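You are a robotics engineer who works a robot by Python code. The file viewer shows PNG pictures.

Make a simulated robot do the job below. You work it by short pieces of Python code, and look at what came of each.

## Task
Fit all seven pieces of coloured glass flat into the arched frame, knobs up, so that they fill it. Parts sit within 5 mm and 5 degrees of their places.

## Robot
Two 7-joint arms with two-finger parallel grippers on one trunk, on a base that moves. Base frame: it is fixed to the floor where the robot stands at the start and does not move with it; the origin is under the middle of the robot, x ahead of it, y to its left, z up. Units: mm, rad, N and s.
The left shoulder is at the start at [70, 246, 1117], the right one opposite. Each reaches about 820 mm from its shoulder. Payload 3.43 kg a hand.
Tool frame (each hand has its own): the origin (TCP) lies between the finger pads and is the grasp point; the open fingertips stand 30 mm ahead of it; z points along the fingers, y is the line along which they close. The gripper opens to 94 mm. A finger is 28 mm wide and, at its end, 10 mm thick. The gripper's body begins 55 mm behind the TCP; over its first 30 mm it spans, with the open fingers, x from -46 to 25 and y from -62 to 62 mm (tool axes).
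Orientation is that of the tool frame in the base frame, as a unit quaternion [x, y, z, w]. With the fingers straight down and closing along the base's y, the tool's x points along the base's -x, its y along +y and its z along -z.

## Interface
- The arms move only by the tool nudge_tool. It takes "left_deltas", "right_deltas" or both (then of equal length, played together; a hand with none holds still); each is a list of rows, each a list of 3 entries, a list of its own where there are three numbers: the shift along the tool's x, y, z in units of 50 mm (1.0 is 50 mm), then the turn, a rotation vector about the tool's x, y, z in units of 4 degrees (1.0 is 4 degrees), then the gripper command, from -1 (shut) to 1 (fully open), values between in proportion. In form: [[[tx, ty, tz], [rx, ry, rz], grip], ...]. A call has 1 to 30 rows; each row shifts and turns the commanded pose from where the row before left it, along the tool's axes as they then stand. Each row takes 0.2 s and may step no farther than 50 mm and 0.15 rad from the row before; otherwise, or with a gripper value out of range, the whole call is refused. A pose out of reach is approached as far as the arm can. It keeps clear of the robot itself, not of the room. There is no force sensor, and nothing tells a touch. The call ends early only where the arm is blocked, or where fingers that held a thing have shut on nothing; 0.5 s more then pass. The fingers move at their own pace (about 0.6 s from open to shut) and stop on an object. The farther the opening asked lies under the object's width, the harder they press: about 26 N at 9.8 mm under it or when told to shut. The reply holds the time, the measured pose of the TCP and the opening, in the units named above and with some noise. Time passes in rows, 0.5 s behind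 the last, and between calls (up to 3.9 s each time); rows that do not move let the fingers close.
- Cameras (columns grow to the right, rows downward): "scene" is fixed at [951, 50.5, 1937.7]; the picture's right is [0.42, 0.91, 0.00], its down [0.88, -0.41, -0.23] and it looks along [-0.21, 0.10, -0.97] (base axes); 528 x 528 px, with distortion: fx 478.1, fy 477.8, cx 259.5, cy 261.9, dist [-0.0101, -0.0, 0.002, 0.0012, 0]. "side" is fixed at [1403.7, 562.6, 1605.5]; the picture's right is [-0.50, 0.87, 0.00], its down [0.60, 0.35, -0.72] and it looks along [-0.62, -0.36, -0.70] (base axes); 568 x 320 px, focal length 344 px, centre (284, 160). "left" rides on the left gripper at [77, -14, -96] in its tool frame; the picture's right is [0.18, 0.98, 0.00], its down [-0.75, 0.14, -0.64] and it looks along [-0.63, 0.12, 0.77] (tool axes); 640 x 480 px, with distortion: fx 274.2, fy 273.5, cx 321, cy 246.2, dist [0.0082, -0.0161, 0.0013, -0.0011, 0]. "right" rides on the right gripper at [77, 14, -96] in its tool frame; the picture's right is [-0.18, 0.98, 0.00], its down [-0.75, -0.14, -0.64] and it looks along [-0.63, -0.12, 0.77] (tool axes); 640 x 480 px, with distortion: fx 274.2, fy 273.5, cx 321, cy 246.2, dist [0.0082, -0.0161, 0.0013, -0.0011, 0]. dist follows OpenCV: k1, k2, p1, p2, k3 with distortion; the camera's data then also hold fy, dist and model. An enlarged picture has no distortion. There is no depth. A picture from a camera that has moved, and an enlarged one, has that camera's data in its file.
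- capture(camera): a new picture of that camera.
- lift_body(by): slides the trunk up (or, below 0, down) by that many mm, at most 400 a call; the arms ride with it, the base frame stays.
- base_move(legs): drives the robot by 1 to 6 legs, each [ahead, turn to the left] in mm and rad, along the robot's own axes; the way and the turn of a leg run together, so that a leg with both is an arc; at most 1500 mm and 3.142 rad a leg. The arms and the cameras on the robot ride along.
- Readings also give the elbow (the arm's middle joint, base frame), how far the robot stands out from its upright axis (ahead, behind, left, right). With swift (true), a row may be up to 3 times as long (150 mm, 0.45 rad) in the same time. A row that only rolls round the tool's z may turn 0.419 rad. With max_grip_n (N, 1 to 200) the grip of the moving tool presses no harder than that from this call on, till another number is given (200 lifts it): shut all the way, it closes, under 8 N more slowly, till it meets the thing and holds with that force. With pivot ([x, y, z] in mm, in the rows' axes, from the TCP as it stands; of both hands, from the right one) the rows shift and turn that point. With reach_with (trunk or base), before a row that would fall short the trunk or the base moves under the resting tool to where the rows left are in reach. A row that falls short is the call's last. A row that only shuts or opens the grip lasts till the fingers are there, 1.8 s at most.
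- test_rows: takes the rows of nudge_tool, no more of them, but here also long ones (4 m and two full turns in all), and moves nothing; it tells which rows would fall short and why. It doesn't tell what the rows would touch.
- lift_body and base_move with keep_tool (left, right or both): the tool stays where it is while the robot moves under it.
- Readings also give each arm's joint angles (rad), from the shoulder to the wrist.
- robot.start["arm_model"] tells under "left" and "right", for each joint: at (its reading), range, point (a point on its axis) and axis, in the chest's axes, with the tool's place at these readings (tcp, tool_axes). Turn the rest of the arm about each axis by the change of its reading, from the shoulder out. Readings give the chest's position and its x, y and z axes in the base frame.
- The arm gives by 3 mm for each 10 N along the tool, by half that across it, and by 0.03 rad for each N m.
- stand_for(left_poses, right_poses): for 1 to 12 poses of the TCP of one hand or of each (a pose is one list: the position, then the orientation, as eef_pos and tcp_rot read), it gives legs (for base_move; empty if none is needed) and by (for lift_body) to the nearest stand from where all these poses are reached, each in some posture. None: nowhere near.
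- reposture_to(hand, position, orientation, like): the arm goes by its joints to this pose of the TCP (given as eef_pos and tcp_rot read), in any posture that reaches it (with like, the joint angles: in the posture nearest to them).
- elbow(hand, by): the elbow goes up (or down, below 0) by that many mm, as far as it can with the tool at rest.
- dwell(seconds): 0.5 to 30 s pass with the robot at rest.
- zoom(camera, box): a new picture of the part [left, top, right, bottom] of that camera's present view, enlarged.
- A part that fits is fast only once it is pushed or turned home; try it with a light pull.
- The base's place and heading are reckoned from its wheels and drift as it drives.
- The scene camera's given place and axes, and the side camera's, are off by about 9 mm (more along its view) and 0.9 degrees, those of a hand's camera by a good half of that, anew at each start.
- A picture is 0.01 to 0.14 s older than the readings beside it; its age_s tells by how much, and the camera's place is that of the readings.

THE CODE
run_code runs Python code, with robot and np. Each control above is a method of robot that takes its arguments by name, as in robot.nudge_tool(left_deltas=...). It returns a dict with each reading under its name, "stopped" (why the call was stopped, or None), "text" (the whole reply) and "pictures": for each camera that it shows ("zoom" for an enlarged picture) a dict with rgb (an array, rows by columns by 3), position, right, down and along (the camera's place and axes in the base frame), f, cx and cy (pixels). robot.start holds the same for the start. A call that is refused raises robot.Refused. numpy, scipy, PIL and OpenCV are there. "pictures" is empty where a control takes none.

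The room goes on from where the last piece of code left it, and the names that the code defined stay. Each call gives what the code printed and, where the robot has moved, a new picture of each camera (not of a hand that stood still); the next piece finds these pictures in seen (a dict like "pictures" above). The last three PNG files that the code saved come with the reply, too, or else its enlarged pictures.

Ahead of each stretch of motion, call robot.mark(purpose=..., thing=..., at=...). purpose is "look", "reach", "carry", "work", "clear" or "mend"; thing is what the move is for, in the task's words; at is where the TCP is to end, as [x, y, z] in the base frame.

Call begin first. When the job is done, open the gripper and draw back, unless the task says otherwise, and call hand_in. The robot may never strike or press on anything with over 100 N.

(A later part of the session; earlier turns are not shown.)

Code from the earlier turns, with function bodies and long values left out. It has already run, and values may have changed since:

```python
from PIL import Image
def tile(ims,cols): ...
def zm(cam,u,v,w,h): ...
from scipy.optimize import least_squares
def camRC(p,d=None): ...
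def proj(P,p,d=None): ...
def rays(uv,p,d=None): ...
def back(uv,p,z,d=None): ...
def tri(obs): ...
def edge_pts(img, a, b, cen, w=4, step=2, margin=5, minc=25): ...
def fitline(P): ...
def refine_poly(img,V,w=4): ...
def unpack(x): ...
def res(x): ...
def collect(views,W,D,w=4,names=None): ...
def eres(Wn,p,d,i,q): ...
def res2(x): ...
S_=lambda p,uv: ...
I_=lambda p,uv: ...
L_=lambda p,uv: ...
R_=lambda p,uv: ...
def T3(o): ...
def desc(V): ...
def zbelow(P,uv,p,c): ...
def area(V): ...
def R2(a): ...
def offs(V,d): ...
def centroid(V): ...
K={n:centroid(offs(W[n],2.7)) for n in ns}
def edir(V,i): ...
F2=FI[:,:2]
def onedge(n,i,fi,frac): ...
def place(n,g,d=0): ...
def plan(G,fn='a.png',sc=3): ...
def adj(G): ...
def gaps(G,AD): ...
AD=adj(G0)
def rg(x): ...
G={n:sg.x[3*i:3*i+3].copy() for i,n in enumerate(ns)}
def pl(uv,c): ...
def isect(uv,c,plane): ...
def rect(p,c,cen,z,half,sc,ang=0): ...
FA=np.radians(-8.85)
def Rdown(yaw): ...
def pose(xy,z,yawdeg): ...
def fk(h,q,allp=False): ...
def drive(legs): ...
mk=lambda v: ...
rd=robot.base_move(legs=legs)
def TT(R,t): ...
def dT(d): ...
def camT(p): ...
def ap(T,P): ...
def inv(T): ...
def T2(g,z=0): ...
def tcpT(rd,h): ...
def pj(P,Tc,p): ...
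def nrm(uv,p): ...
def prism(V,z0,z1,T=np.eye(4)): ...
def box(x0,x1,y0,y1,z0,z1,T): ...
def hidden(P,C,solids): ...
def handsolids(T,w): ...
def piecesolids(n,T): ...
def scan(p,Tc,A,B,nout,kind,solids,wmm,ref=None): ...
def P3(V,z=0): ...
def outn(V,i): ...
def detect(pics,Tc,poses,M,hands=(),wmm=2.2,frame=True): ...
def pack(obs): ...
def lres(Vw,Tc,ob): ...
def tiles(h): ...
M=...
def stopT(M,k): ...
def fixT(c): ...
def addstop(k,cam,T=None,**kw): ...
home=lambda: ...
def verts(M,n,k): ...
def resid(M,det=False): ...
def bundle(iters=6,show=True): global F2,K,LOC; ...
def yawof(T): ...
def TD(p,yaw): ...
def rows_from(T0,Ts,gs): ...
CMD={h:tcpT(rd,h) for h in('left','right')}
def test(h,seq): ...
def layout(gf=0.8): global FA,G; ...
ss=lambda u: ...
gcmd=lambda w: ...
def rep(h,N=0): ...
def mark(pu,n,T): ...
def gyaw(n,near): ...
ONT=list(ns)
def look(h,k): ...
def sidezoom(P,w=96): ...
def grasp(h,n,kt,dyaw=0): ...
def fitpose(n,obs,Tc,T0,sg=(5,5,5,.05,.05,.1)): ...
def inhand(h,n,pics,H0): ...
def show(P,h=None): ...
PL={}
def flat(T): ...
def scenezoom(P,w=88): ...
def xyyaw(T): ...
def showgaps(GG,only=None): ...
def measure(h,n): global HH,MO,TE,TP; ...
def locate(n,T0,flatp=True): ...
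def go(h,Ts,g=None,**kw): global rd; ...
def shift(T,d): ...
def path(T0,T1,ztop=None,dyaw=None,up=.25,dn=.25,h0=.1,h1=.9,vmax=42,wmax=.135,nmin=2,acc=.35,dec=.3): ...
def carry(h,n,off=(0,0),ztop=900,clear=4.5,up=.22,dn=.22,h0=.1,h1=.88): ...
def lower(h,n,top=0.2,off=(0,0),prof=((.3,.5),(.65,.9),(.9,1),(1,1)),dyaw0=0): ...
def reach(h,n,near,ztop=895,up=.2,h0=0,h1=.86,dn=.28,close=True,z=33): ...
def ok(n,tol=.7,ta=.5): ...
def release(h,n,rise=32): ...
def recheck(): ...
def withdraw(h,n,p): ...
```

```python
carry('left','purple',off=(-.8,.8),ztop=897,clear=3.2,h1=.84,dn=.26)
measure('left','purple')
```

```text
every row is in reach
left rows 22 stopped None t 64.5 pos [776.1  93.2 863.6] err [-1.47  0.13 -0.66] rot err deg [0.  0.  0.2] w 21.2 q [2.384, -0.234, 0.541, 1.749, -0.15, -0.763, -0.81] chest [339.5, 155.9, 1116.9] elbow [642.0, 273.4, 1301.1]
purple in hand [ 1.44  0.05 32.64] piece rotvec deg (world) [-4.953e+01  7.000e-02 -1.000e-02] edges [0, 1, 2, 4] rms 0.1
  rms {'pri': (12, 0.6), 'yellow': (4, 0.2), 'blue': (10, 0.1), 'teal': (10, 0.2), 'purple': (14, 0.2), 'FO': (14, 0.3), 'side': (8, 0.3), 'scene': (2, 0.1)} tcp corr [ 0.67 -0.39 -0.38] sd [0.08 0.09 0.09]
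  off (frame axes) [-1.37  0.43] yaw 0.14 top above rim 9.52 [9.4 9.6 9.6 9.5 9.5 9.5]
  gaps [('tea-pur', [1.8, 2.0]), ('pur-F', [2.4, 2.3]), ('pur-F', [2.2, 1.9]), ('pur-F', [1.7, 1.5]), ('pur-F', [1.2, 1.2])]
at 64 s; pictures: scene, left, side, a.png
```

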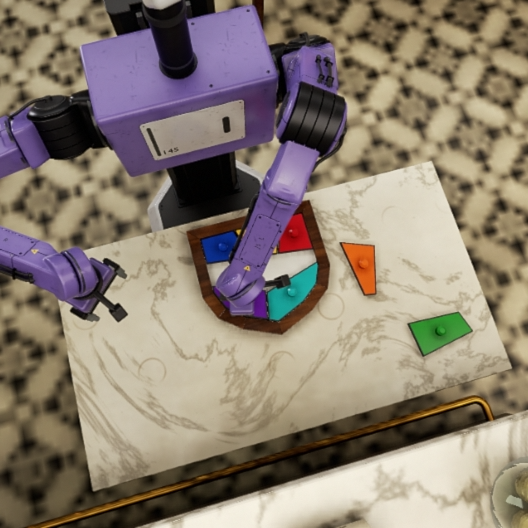

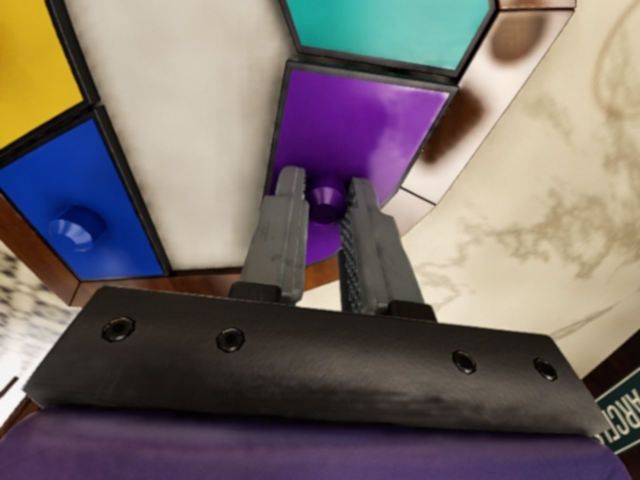

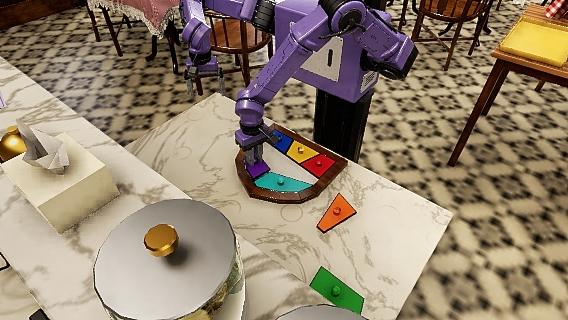

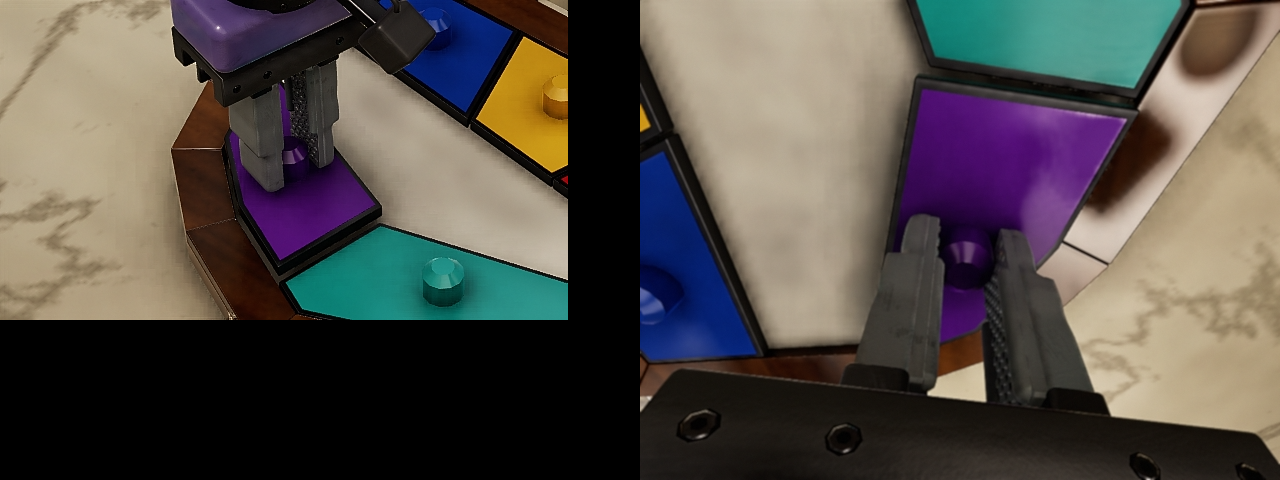

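```python
lower('left','purple',top=0.3,off=(0,.4),dyaw0=np.radians(.1),prof=((.25,.05),(.6,.35),(.88,.8),(1,1)))
measure('left','purple')
```

```text
left rows 4 stopped None t 65.6 pos [778.1  92.2 854.8] err [-0.82 -0.62 -0.25] rot err deg [0.   0.   0.24] w 21.2 q [2.344, -0.222, 0.543, 1.735, -0.206, -0.757, -0.775] chest [340.7, 155.1, 1116.9] elbow [650.2, 279.3, 1296.1]
purple in hand [ 1.44  0.05 32.65] piece rotvec deg (world) [-4.954e+01  6.000e-02 -2.000e-02] edges [0, 1, 2, 4] rms 0.1
  rms {'pri': (12, 0.6), 'yellow': (4, 0.2), 'blue': (8, 0.1), 'teal': (10, 0.2), 'purple': (14, 0.2), 'FO': (10, 0.4), 'side': (8, 0.3)} tcp corr [ 0.76  0.7  -0.57] sd [0.07 0.09 0.09]
  off (frame axes) [0.65 0.88] yaw 0.21 top above rim 0.54 [0.5 0.7 0.5 0.5 0.5 0.5]
  gaps [('tea-pur', [0.9, 1.2]), ('pur-F', [0.8, 0.6]), ('pur-F', [0.9, 0.6]), ('pur-F', [1.3, 1.0]), ('pur-F', [1.6, 1.6])]
at 66 s; pictures: scene, left, side, a.png
```

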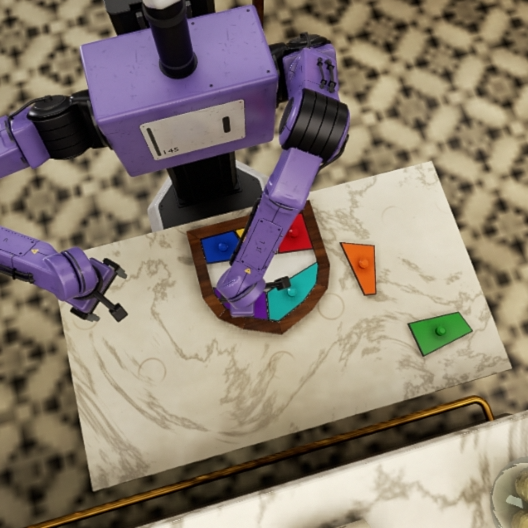

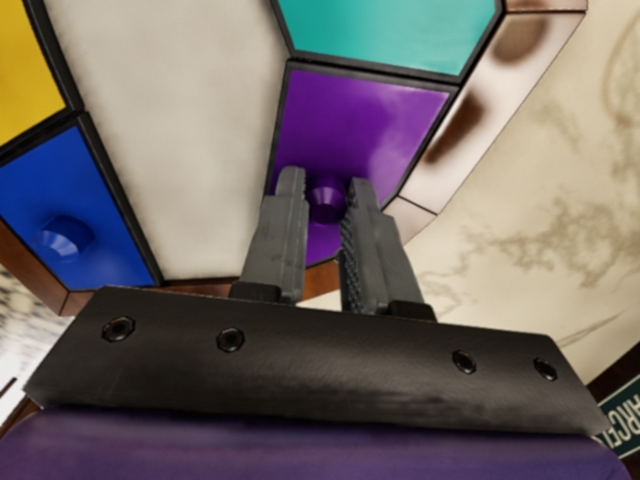

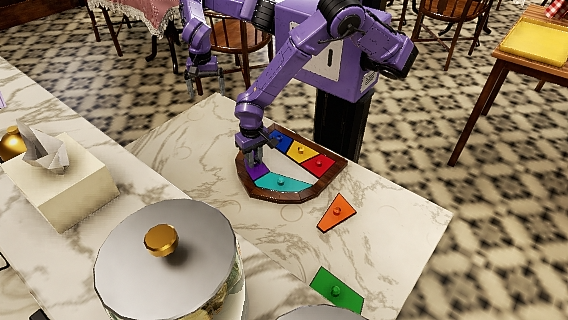

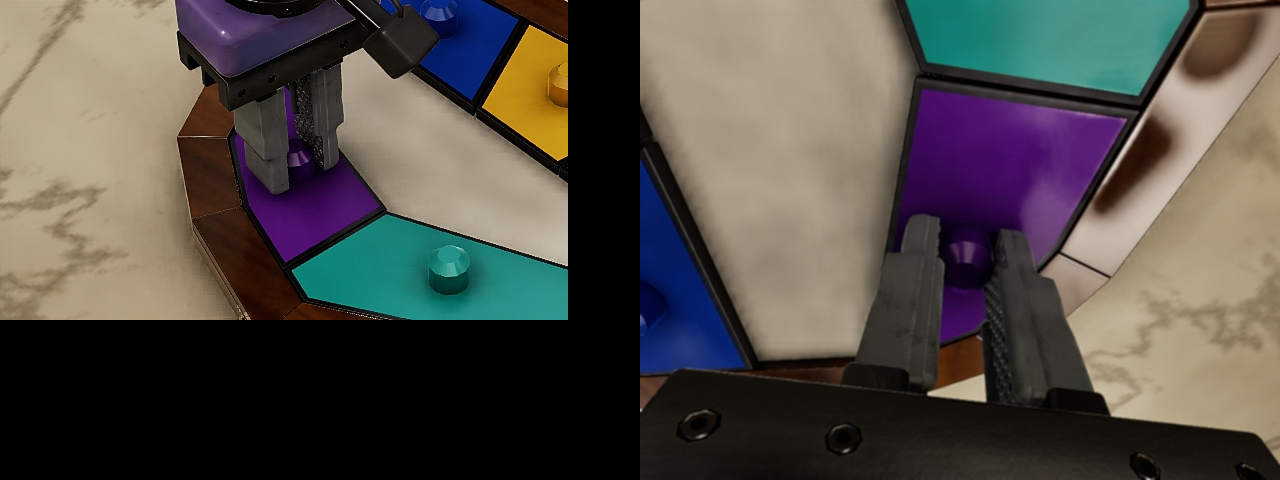

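```python
release('left','purple')
reach('left','green',-126,z=32.4)
HH=inhand('left','green',tiles('left'),inv(tcpT(rd,'left'))@home()['green'])
recheck(); show([*K['green'],830],'left')
def best(n,bias=None):
    def f(x):
        GG={**G,**{m:xyyaw(PL[m]) for m in PL},n:G[n]+x}
        g=np.array([g_ for a_,g_ in zip(AD,gaps(GG,AD)) if n in(a_[0],a_[2])]).ravel(); return np.exp(-1.5*g)
    x=least_squares(f,np.zeros(3),x_scale=[1,1,.01]).x
    print('best',n,(R2(-FA)@x[:2]).round(2),np.degrees(x[2]).round(2)); showgaps({**G,**{m:xyyaw(PL[m]) for m in PL},n:G[n]+x},n); return R2(-FA)@x[:2],x[2]
bo,by=best('green')
```

```text
left rows 4 stopped None t 67.1 pos [778.5  91.5 888. ] err [-0.42 -1.32  0.95] rot err deg [-0.1  -0.06 -0.08] w 43.8 q [2.414, -0.183, 0.581, 1.751, -0.173, -0.836, -0.764] chest [340.5, 155.2, 1116.9] elbow [639.5, 288.8, 1311.1]
every row is in reach
left rows 16 stopped None t 71.0 pos [1032.2  487.6  841.2] err [-0.59  0.25  1.16] rot err deg [ 0.26  0.   -0.09] w 21.2 q [1.817, 0.504, 0.4, 0.761, -0.197, -1.332, -1.812] chest [340.6, 155.3, 1116.9] elbow [719.9, 477.3, 1154.1]
green in hand [-9.600e-01  2.000e-02  3.422e+01] piece rotvec deg (world) [-0.05 -0.08  0.03] edges [0, 1, 2, 3] rms 0.1
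yellow shift [-0.    0.   -0.05] rot [-0.05 -0.14  0.  ] {'side': [0, 1, 2, 3], 'scene': [0, 1, 2, 3]} rms 0.2
   off [-0.39  0.37] 0.13
teal shift [ 0.01 -0.01  0.17] rot [-0.05  0.02 -0.  ] {'side': [0, 1, 2, 3, 4, 5, 6], 'scene': [0, 1, 2, 3, 4, 5, 6]} rms 0.1
   off [-0.36  0.45] -0.01
blue shift [0.   0.   0.01] rot [-0.02  0.02 -0.  ] {'side': [0, 1, 2, 3], 'scene': [0, 1, 2, 3]} rms 0.3
   off [0.43 0.28] 0.2
red shift [-0.   -0.   -0.01] rot [-0.   -0.06 -0.  ] {'side': [0, 1, 2, 3], 'scene': [0, 1, 2, 3]} rms 0.4
   off [-0.48  0.18] -0.13
purple shift [0.06 0.1  0.24] rot [ 0.09  0.06 -0.02] {'side': [0, 1, 2, 3, 4, 5], 'scene': [0, 1, 2, 3, 4, 5]} rms 0.2
   off [0.69 0.99] 0.19
  gaps [('tea-pur', [0.8, 1.1]), ('tea-F', [0.5, 0.4]), ('tea-F', [0.4, 0.7]), ('tea-F', [0.9, 0.7]), ('tea-F', [0.7, 1.0]), ('tea-F', [1.4, 1.4]), ('pur-F', [0.8, 0.6]), ('pur-F', [1.0, 0.6]), ('pur-F', [1.4, 1.1]), ('pur-F', [1.8, 1.7]), ('red-yel', [1.2, 1.6]), ('red-F', [0.5, 0.7]), ('red-F', [0.2, 0.4]), ('blu-yel', [1.9, 1.9]), ('blu-F', [1.2, 0.9]), ('blu-F', [1.4, 1.1]), ('yel-F', [0.5, 0.3])]
best green [0.41 0.44] 0.04
  gaps [('pur-gre', [1.8, 1.6]), ('ora-gre', [1.2, 1.3]), ('blu-gre', [1.8, 1.4]), ('yel-gre', [2.4, 2.4]), ('gre-F', [1.3, 1.3])]
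at 71 s; pictures: scene, left, side, a.png
```

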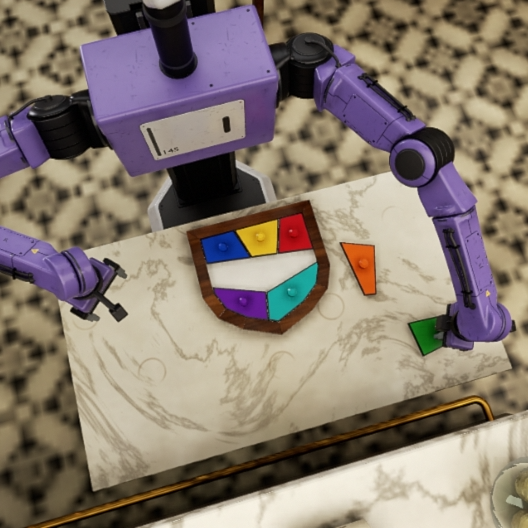

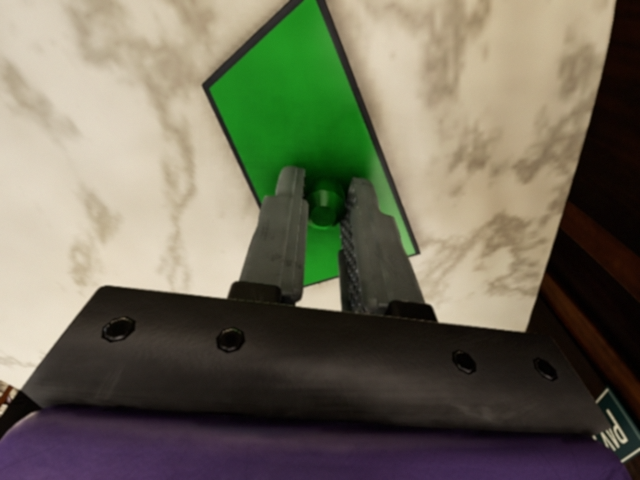

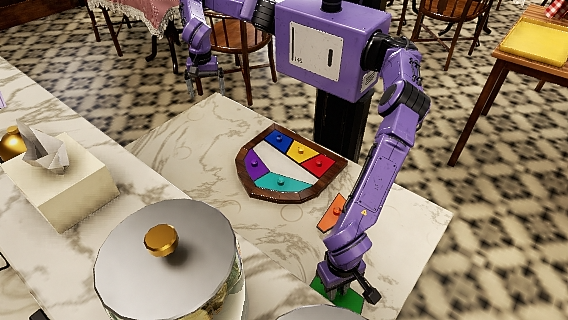

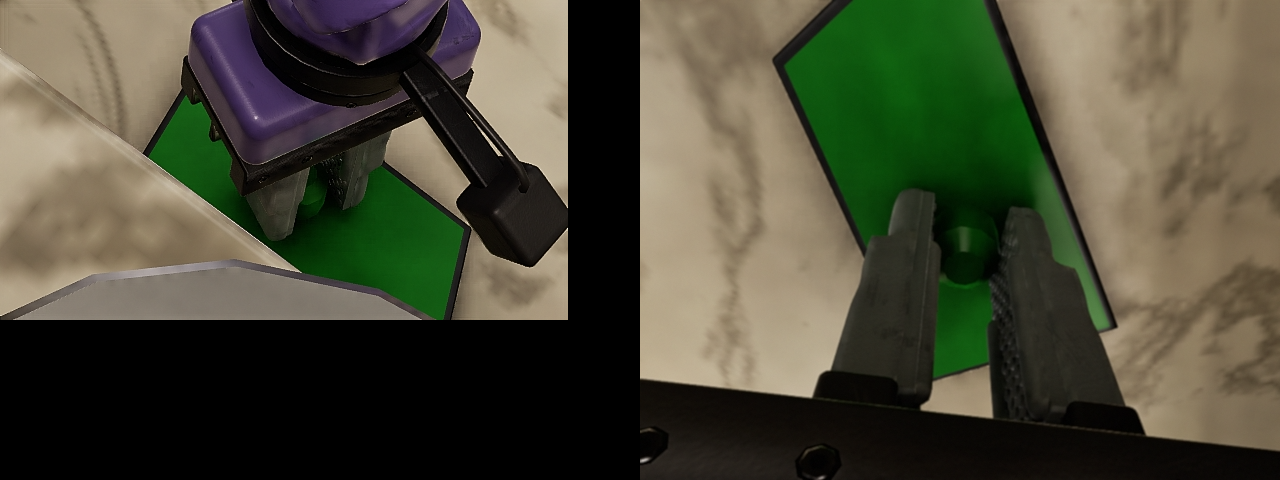

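```python
carry('left','green',off=(.6,1.4),ztop=897,clear=3.2,h0=.07,h1=.85,dn=.25)
measure('left','green')
```

```text
every row is in reach
left rows 26 stopped None t 77.5 pos [713.7 110.1 865.4] err [ 1.18 -1.03 -0.36] rot err deg [0.33 0.11 0.16] w 21.3 q [2.431, -0.12, 0.672, 1.99, -0.452, -0.703, 2.105] chest [340.6, 154.8, 1117.1] elbow [636.8, 305.3, 1320.6]
green in hand [-1.080e+00  3.000e-02  3.424e+01] piece rotvec deg (world) [ 1.6254e+02  6.0000e-01 -3.0000e-02] edges [0, 1, 2, 3] rms 0.1
  rms {'pri': (12, 0.2), 'purple': (10, 0.0), 'FO': (14, 0.4), 'blue': (12, 0.2), 'green': (12, 0.2), 'yellow': (16, 0.2), 'red': (6, 0.2), 'side': (8, 0.3), 'scene': (4, 0.5)} tcp corr [ 0.03 -0.11  0.03] sd [0.08 0.06 0.07]
  off (frame axes) [2.04 0.96] yaw 0.2 top above rim 10.16 [10.5  9.4  9.6 10.9]
  gaps [('pur-gre', [0.3, 0.5]), ('blu-gre', [3.3, 3.2]), ('yel-gre', [3.8, 3.8]), ('gre-F', [1.9, 1.7])]
at 78 s; pictures: scene, left, side, a.png
```

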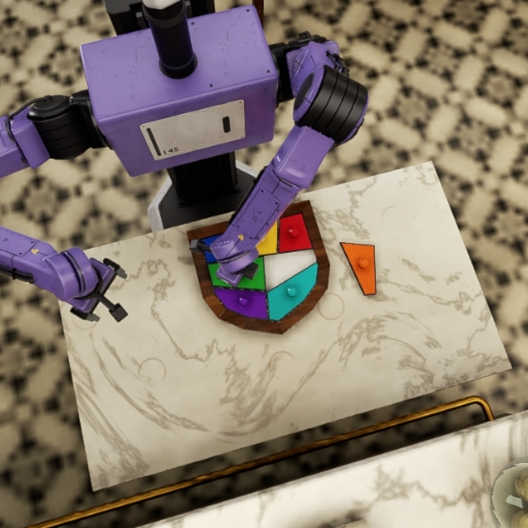

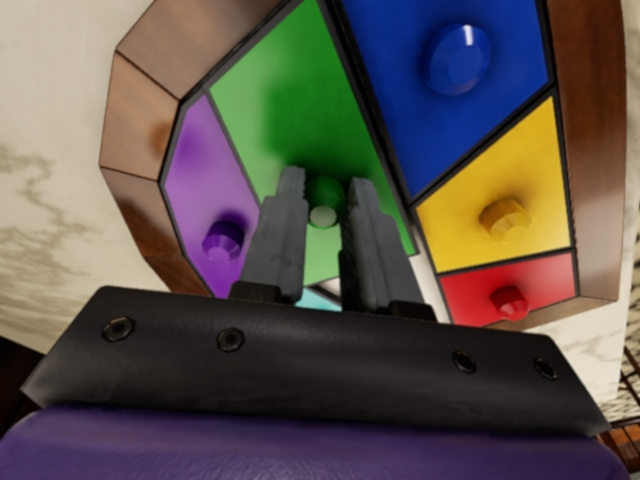

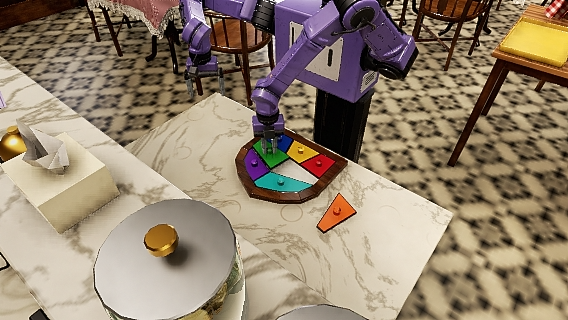

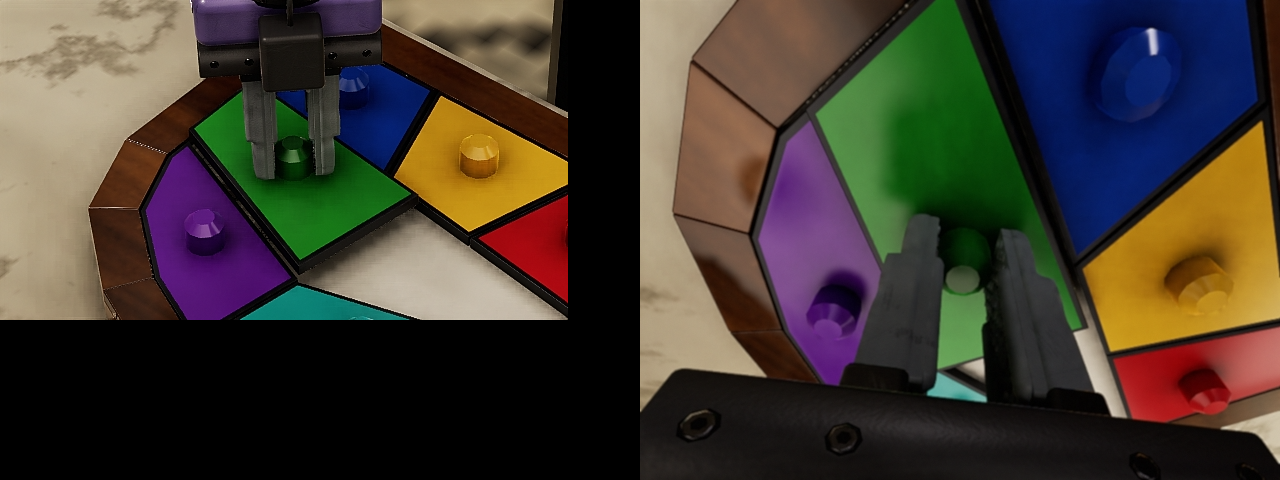

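```python
lower('left','green',top=1.0,off=(-.1,.2),dyaw0=np.radians(.1),prof=((.1,.85),(.35,1),(.75,1),(1,1)))
measure('left','green')
```

```text
left rows 4 stopped None t 78.7 pos [710.8 110.3 856.7] err [ 0.5  -0.42  0.09] rot err deg [0.33 0.11 0.01] w 21.3 q [2.417, -0.143, 0.661, 1.99, -0.463, -0.674, 2.105] chest [340.7, 155.0, 1117.1] elbow [640.5, 298.8, 1315.6]
green in hand [-1.08e+00  2.00e-02  3.42e+01] piece rotvec deg (world) [1.6228e+02 6.2000e-01 6.0000e-02] edges [0, 1, 2, 3] rms 0.1
  rms {'pri': (12, 0.5), 'purple': (14, 0.4), 'FO': (14, 0.3), 'blue': (12, 0.6), 'green': (12, 0.2), 'yellow': (14, 0.2), 'red': (6, 0.2), 'side': (8, 0.4), 'scene': (4, 0.7)} tcp corr [ 0.09 -0.52 -0.55] sd [0.07 0.06 0.06]
  off (frame axes) [-0.73  0.3 ] yaw 0.06 top above rim 0.91 [1.3 0.1 0.3 1.8]
  gaps [('pur-gre', [2.8, 2.7]), ('blu-gre', [0.7, 0.4]), ('yel-gre', [1.3, 1.2]), ('gre-F', [1.2, 1.1])]
at 79 s; pictures: scene, left, side, a.png
```

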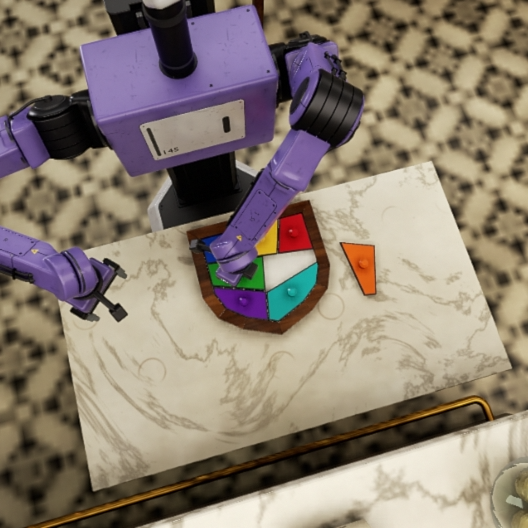

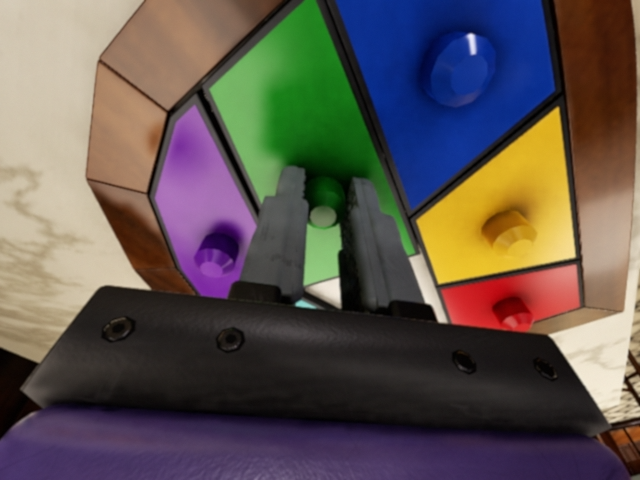

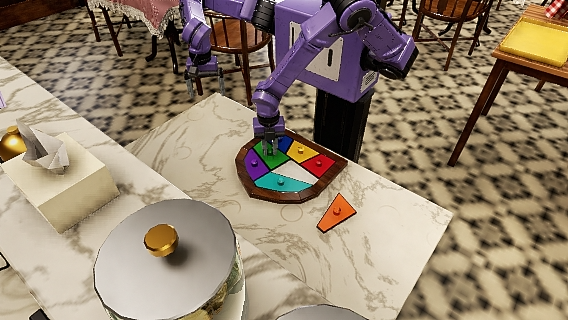

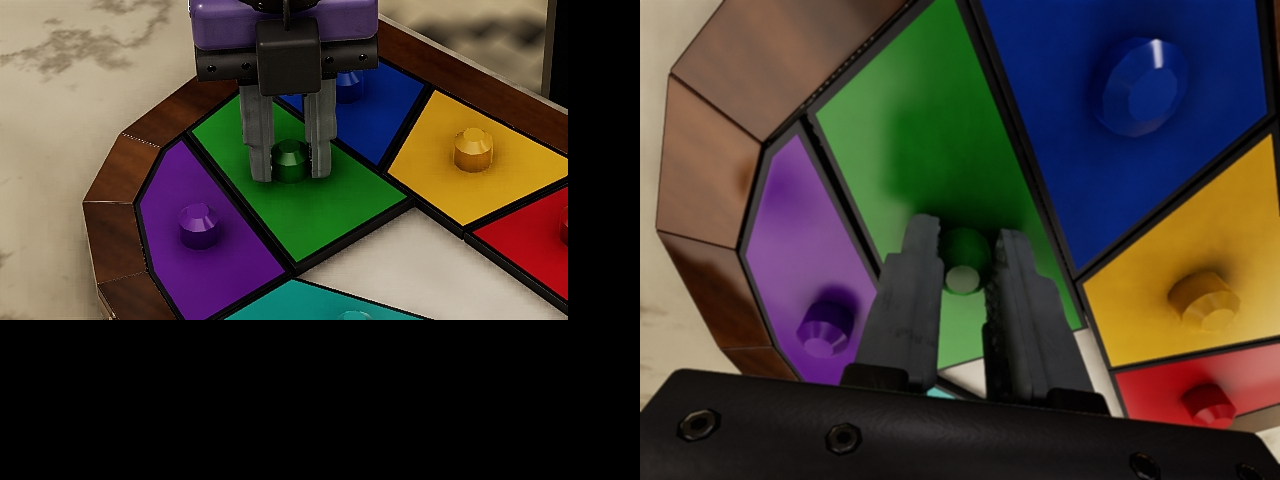

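```python
lower('left','green',top=0.8,off=(0,-.5),prof=((1,1),))
measure('left','green')
if ok('green',tol=1.0) and (R2(-FA)@(xyyaw(TP)[:2]-G['green'][:2]))[1]<0.05:
    release('left','green')
    reach('left','orange',-4,z=32.2)
    HH=inhand('left','orange',tiles('left'),inv(tcpT(rd,'left'))@home()['orange'])
    recheck(); show([*K['orange'],830],'left'); bo,by=best('orange')
```

```text
left rows 1 stopped None t 79.0 pos [710.8 110.4 856.6] err [-0.09  0.59  0.1 ] rot err deg [0.18 0.18 0.21] w 21.3 q [2.417, -0.143, 0.661, 1.991, -0.464, -0.672, 2.105] chest [340.7, 155.1, 1117.1] elbow [640.5, 298.8, 1315.6]
green in hand [-1.080e+00  2.000e-02  3.419e+01] piece rotvec deg (world) [1.6242e+02 4.7000e-01 1.5000e-01] edges [0, 1, 2, 3] rms 0.1
  rms {'pri': (12, 0.5), 'purple': (14, 0.4), 'FO': (14, 0.3), 'blue': (12, 0.5), 'green': (12, 0.2), 'yellow': (14, 0.2), 'red': (6, 0.2), 'side': (8, 0.4), 'scene': (4, 0.7)} tcp corr [ 0.12 -0.5  -0.53] sd [0.07 0.06 0.06]
  off (frame axes) [-0.72  0.38] yaw 0.08 top above rim 0.8 [1.1 0.1 0.3 1.5]
  gaps [('pur-gre', [2.8, 2.7]), ('blu-gre', [0.7, 0.4]), ('yel-gre', [1.2, 1.2]), ('gre-F', [1.3, 1.2])]
at 79 s; pictures: scene, side, a.png
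```

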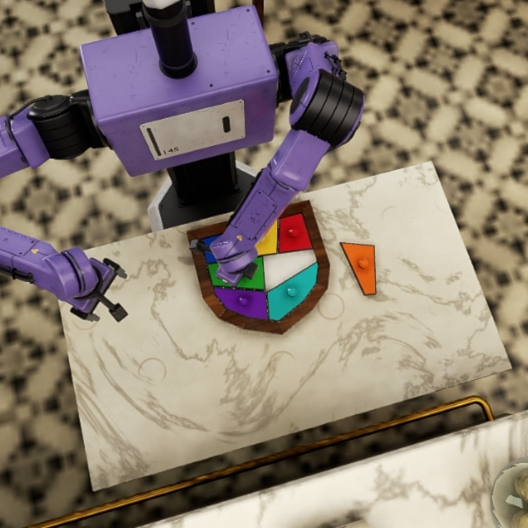

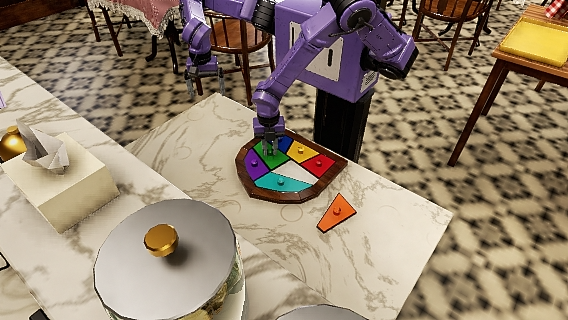

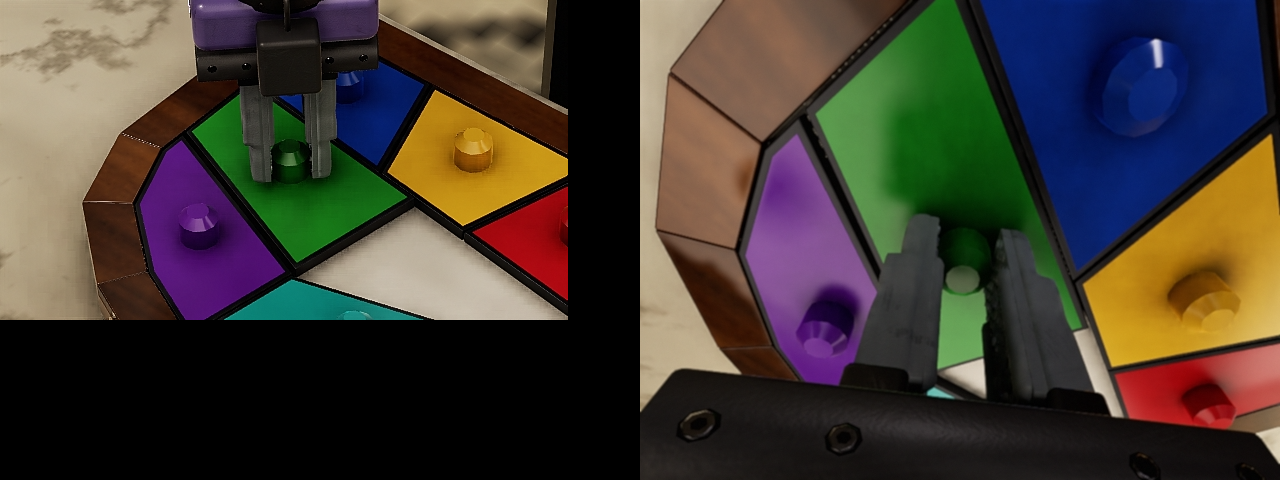

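```python
lower('left','green',top=1.1,off=(-.4,-.6),prof=((.7,.6),(1,1)))
measure('left','green')
if ok('green',tol=1.2) and (R2(-FA)@(xyyaw(TP)[:2]-G['green'][:2]))[1]<0.05:
    release('left','green')
    reach('left','orange',-4,z=32.2)
    HH=inhand('left','orange',tiles('left'),inv(tcpT(rd,'left'))@home()['orange'])
    recheck(); show([*K['orange'],830],'left'); bo,by=best('orange')
```

```text
left rows 2 stopped None t 80.1 pos [711.7 108.3 857.3] err [ 0.65 -0.49  0.5 ] rot err deg [ 0.36 -0.   -0.32] w 21.3 q [2.416, -0.143, 0.663, 1.986, -0.463, -0.675, 2.098] chest [340.8, 155.2, 1117.0] elbow [640.5, 298.8, 1315.6]
green in hand [-1.080e+00  2.000e-02  3.419e+01] piece rotvec deg (world) [161.8    0.62  -0.  ] edges [0, 1, 2, 3] rms 0.1
  rms {'pri': (12, 0.7), 'purple': (14, 0.4), 'FO': (14, 0.3), 'blue': (12, 0.6), 'green': (12, 0.2), 'yellow': (16, 0.2), 'red': (6, 0.2), 'side': (8, 0.4), 'scene': (4, 0.6)} tcp corr [-0.09  0.48 -1.13] sd [0.07 0.06 0.06]
  off (frame axes) [ 0.16 -0.6 ] yaw -0.39 top above rim 0.88 [1.2 0.2 0.3 1.6]
  gaps [('pur-gre', [2.1, 1.0]), ('blu-gre', [1.9, 0.8]), ('yel-gre', [2.8, 2.5]), ('gre-F', [0.2, 0.6])]
left rows 4 stopped None t 81.6 pos [709.8 108.7 889.1] err [-1.25 -0.09  0.3 ] rot err deg [ 0.36 -0.   -0.32] w 44.5 q [2.487, -0.093, 0.703, 2.005, -0.4, -0.759, 2.093] chest [340.5, 155.2, 1117.0] elbow [627.9, 313.7, 1331.5]
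every row is in reach
left rows 13 stopped None t 84.8 pos [813.1 395.1 840.7] err [-0.34 -0.82  0.86] rot err deg [-0.11  0.   -0.2 ] w 21.0 q [2.442, 0.773, 0.216, 2.046, -0.963, -0.915, 1.023] chest [341.2, 156.0, 1117.1] elbow [631.9, 559.9, 1258.3]
orange in hand [ 0.52  0.19 31.95] piece rotvec deg (world) [-0.05 -1.06  0.34] edges [0, 1, 3] rms 0.2
yellow shift [ 0.   -0.   -0.04] rot [-0.06 -0.13 -0.  ] {'side': [0, 1, 2, 3], 'scene': [0, 1, 2, 3]} rms 0.2
   off [-0.39  0.37] 0.12
teal shift [-0.   -0.    0.16] rot [-0.04  0.02 -0.  ] {'side': [0, 1, 3, 4, 5, 6], 'scene': [0, 1, 2, 3, 4, 5, 6]} rms 0.2
   off [-0.36  0.45] -0.01
blue shift [-0.08  0.05  0.02] rot [-0.01  0.02 -0.07] {'side': [0, 1, 2, 3], 'scene': [0, 1, 2, 3]} rms 0.3
   off [0.34 0.31] 0.13
red shift [-0.06  0.08 -0.22] rot [-0.35 -0.2   0.03] {'side': [1, 2], 'scene': [0, 1, 2, 3]} rms 0.3
   off [-0.55  0.25] -0.1
purple shift [ 0.   -0.    0.23] rot [0.09 0.03 0.  ] {'side': [0, 1, 2, 3, 4, 5], 'scene': [0, 1, 2, 3, 4, 5]} rms 0.2
   off [0.69 0.98] 0.19
green shift [-0.32  0.12  0.03] rot [0.   0.11 0.01] {'side': [0, 1, 2, 3], 'scene': [0, 1, 2, 3]} rms 0.3
   off [-0.18 -0.54] -0.38
  gaps [('tea-pur', [0.8, 1.1]), ('tea-F', [0.5, 0.4]), ('tea-F', [0.4, 0.7]), ('tea-F', [0.9, 0.7]), ('tea-F', [0.7, 1.0]), ('tea-F', [1.4, 1.4]), ('pur-gre', [2.4, 1.3]), ('pur-F', [0.8, 0.6]), ('pur-F', [1.0, 0.6]), ('pur-F', [1.4, 1.1]), ('pur-F', [1.7, 1.7]), ('red-yel', [1.3, 1.7]), ('red-F', [0.5, 0.6]), ('red-F', [0.2, 0.3]), ('blu-yel', [1.8, 1.9]), ('blu-gre', [1.6, 0.6]), ('blu-F', [1.2, 1.0]), ('blu-F', [1.2, 1.1]), ('yel-gre', [2.4, 2.2]), ('yel-F', [0.5, 0.3]), ('gre-F', [0.3, 0.6])]
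best orange [-0.11 -0.75] -0.02
  gaps [('tea-ora', [1.8, 1.7]), ('red-ora', [2.2, 2.3]), ('ora-yel', [2.0, 2.1]), ('ora-gre', [1.9, 1.4]), ('ora-F', [1.6, 1.6])]
at 85 s; pictures: scene, left, side, a.png
```

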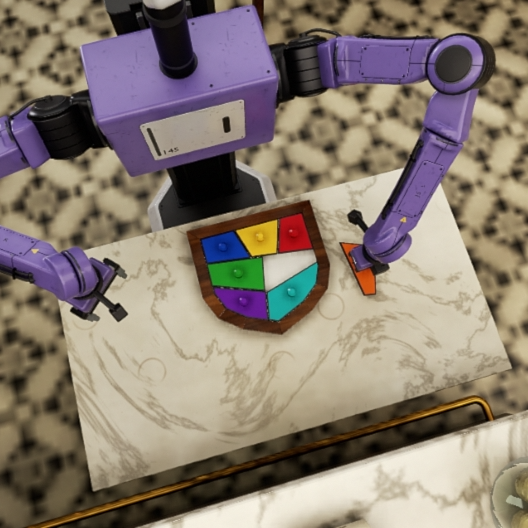

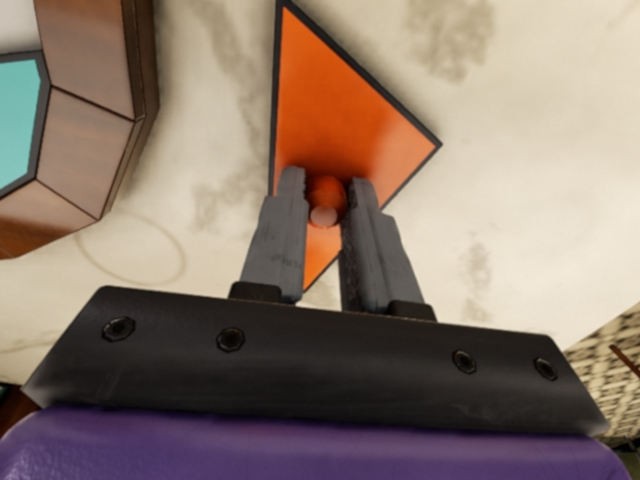

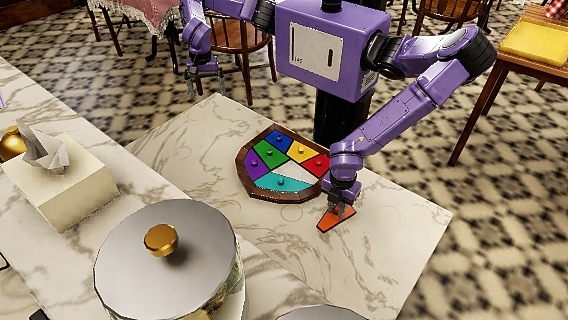

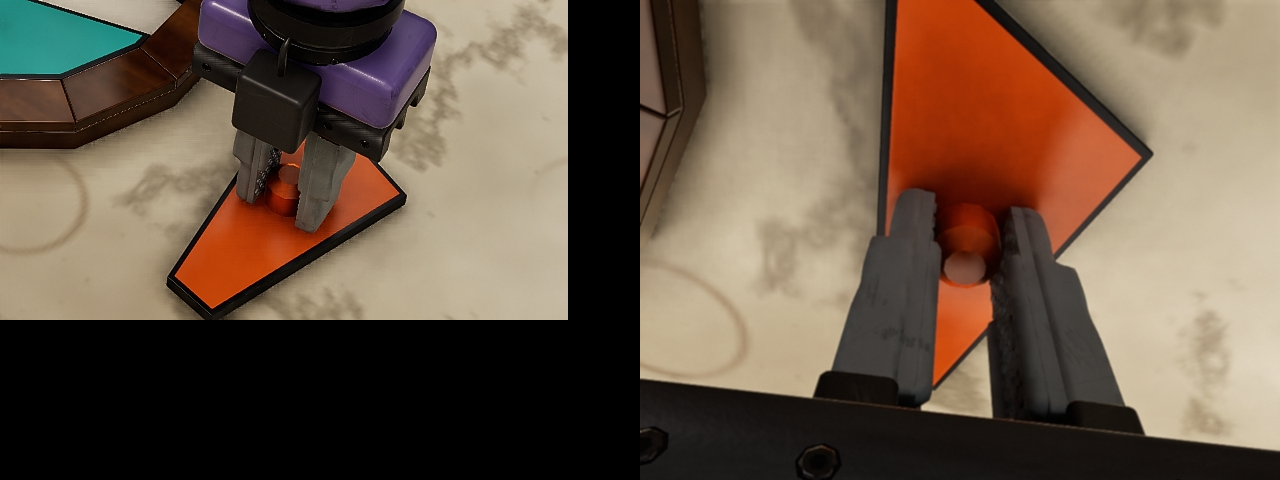

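```python
ONT.remove('orange'); measure('left','orange'); print(HH[:3,3])
carry('left','orange',off=tuple(bo),ztop=893,clear=3.4,up=.3,h0=.12,h1=.84,dn=.26)
measure('left','orange')
```

```text
orange in hand [ 0.5   0.27 31.47] piece rotvec deg (world) [-0.11 -2.15  0.79] edges [0, 1, 3] rms 0.1
  rms {'pri': (12, 0.9), 'teal': (10, 0.4), 'FI': (2, 0.1), 'orange': (10, 0.4), 'FO': (2, 0.8), 'side': (6, 0.6), 'scene': (8, 0.3)} tcp corr [ 0.69  0.17 -1.3 ] sd [0.11 0.13 0.19]
  off (frame axes) [ 43.2  182.33] yaw -99.52 top above rim -13.78 [-13.4 -14.3 -13.8 -13.5]
  gaps [('tea-ora', [216.2, 74.0]), ('red-ora', [-153.0, -238.7]), ('ora-yel', [9.7, 43.6]), ('ora-gre', [194.7, 277.7]), ('ora-F', [-115.4, -86.9])]
[ 0.53894271  0.1122598  32.03164958]
every row is in reach
left rows 18 stopped None t 88.9 pos [740.6 221.2 862.8] err [-1.27 -0.84 -0.97] rot err deg [ 0.08  0.09 -0.09] w 21.0 q [2.571, -0.052, 0.363, 2.171, -0.23, -0.511, 2.615] chest [341.2, 155.9, 1117.4] elbow [620.5, 336.8, 1347.0]
orange in hand [ 0.51  0.29 31.49] piece rotvec deg (world) [99.51 -0.39 -1.92] edges [0, 1, 3] rms 0.2
  rms {'pri': (12, 0.8), 'teal': (14, 0.2), 'FO': (10, 0.4), 'green': (6, 0.3), 'orange': (10, 0.3), 'yellow': (12, 0.2), 'blue': (4, 0.3), 'red': (6, 0.1), 'side': (8, 0.4), 'scene': (4, 0.5)} tcp corr [1.41 0.49 0.52] sd [0.08 0.08 0.06]
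  off (frame axes) [ 0.32 -1.07] yaw 0.13 top above rim 9.96 [10.1  9.9  9.9  9.9]
  gaps [('tea-ora', [1.2, 1.6]), ('red-ora', [2.5, 2.8]), ('ora-yel', [2.6, 2.6]), ('ora-gre', [1.8, 1.1]), ('ora-F', [2.0, 1.9])]
at 89 s; pictures: scene, left, side, a.png
```

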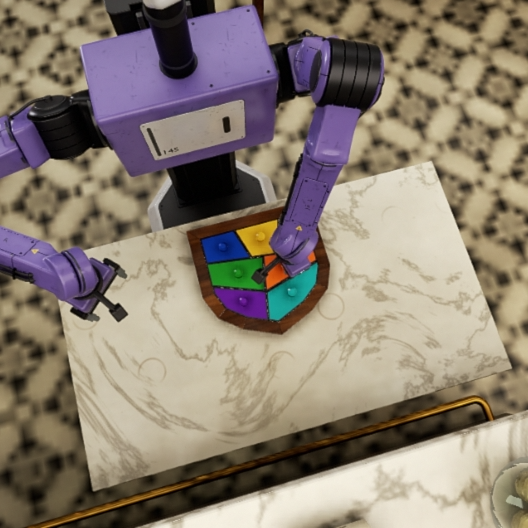

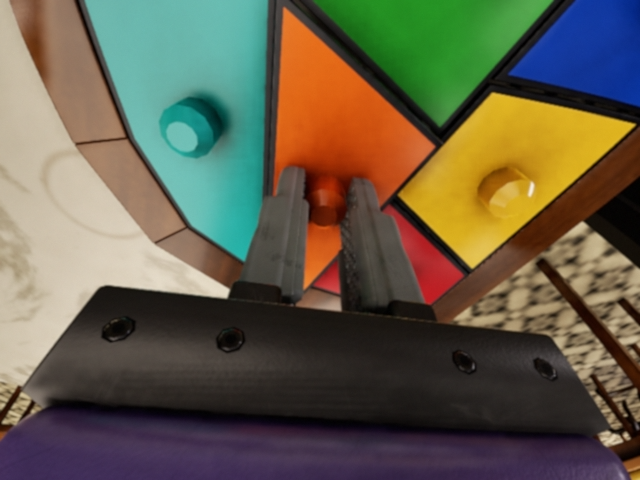

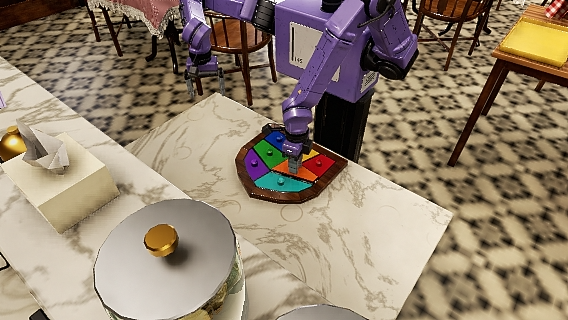

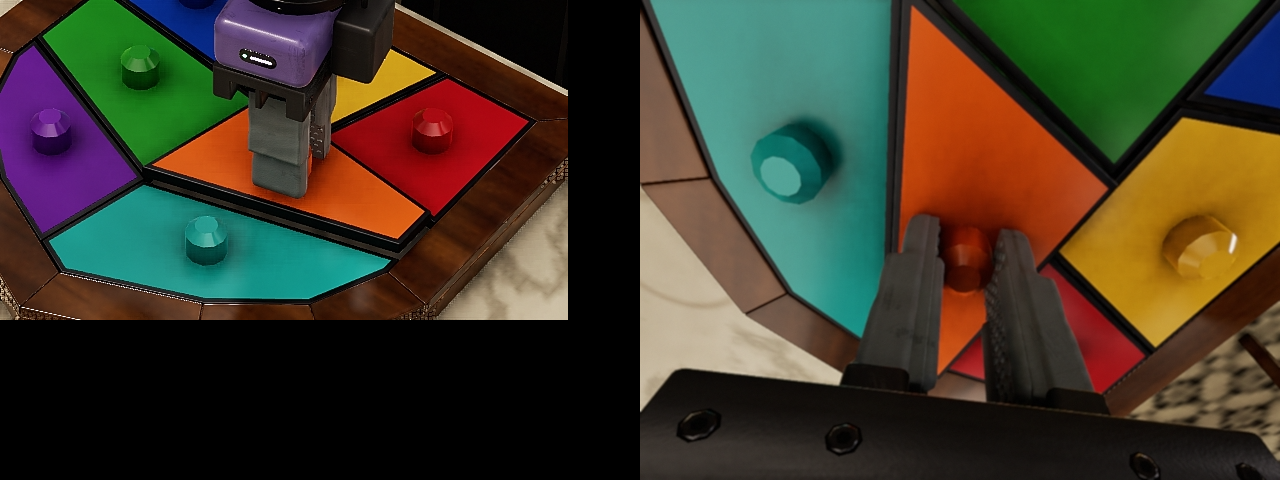

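```python
lower('left','orange',top=0.3,off=(-.05,-.85),dyaw0=np.radians(.1),prof=((.2,.8),(.5,1),(.82,1),(1,1)))
measure('left','orange')
```

```text
left rows 4 stopped None t 90.1 pos [741.8 220.8 854.5] err [ 0.26 -1.51  0.38] rot err deg [ 0.08  0.09 -0.06] w 21.0 q [2.545, -0.068, 0.354, 2.166, -0.237, -0.48, 2.606] chest [341.2, 155.9, 1117.4] elbow [624.0, 328.2, 1338.6]
orange in hand [ 0.52  0.26 31.73] piece rotvec deg (world) [99.54 -0.28 -1.36] edges [0, 1, 3] rms 0.3
  rms {'pri': (12, 0.7), 'teal': (14, 0.2), 'FO': (10, 0.3), 'green': (6, 0.4), 'orange': (10, 0.3), 'yellow': (16, 0.2), 'blue': (4, 0.4), 'red': (6, 0.1), 'side': (8, 0.6), 'scene': (4, 0.3)} tcp corr [ 0.01  1.34 -0.72] sd [0.07 0.07 0.05]
  off (frame axes) [ 0.05 -0.64] yaw 0.03 top above rim 0.41 [0.5 0.4 0.3 0.4]
  gaps [('tea-ora', [1.5, 1.6]), ('red-ora', [2.3, 2.4]), ('ora-yel', [2.2, 2.3]), ('ora-gre', [2.0, 1.5]), ('ora-F', [1.5, 1.5])]
at 90 s; pictures: scene, left, side, a.png
```

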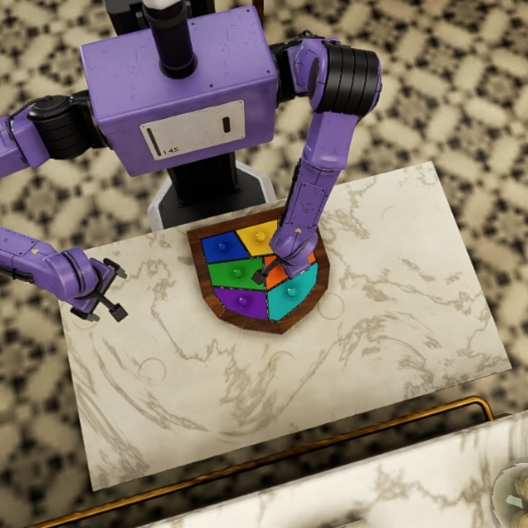

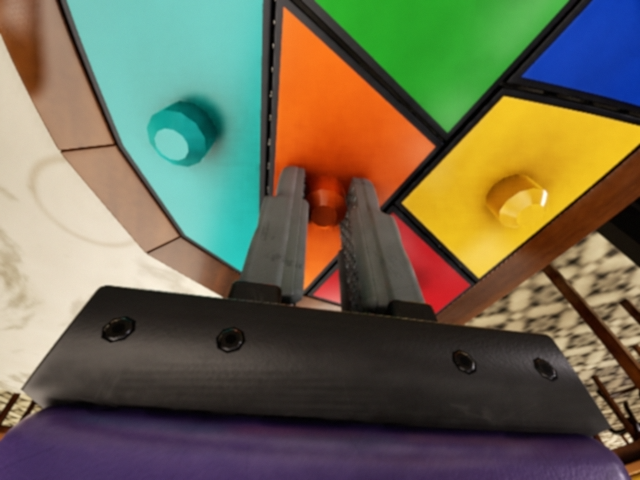

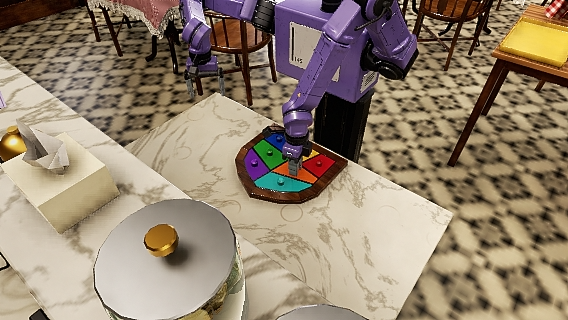

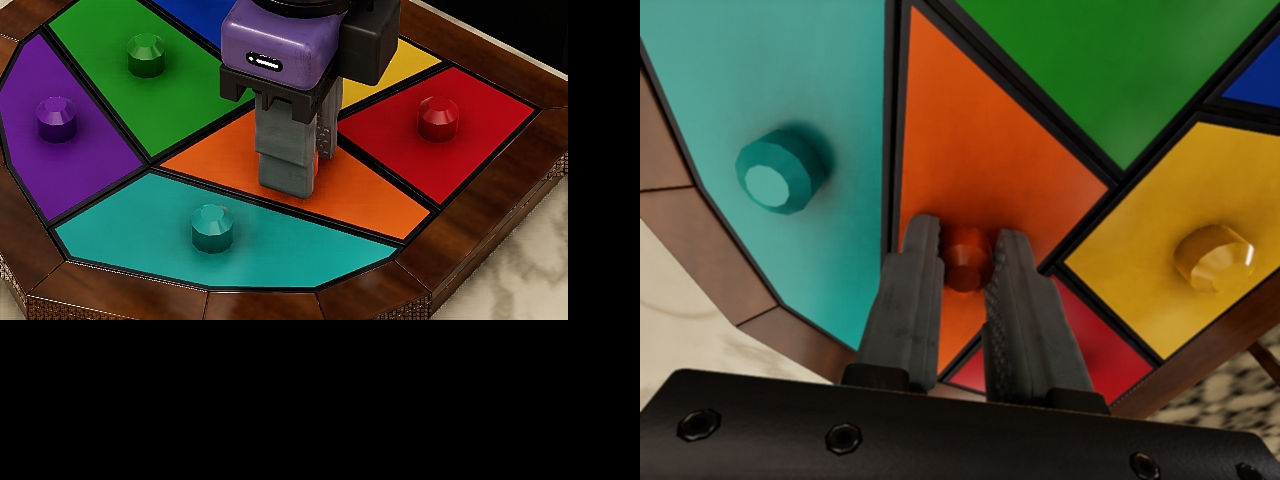

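```python
T0=CMD['left']; T1=TD([750,450,965],yawof(T0)); Ts=path(T0,T1,ztop=965,up=.6,h0=.2,h1=1,acc=.2)
t=robot.test_rows(left_deltas=rows_from(T0,Ts,[1]*len(Ts)))['text']; print(t)
if 'every row' in t:
    withdraw('left','orange',[750,450,965])
    recheck()
    c_=[*F2.mean(0)-[30,0],820]; a=scenezoom(c_,170); b=sidezoom(c_,150)
    for c,p in(('scene',a),('side',b)):
        ob=pack(detect([p],fixT(c),PL,M))['FO']; print('frame edge residual px',c,lres(verts(M,'FO',0),fixT(c),ob).round(1))
    Image.fromarray(tile([a['rgb'],b['rgb']],2)).save('a.png')
```

```text
left hand would fall short: row 9, 10, 11 (row 9: joint 1, 7 at its end (1 is at the shoulder); short by 31.0 mm and 0.0 rad; another posture of the arm reaches the last pose; with reach_with the robot looks for a place from which the rows are in reach)
at 90 s; pictures: scene, side
```

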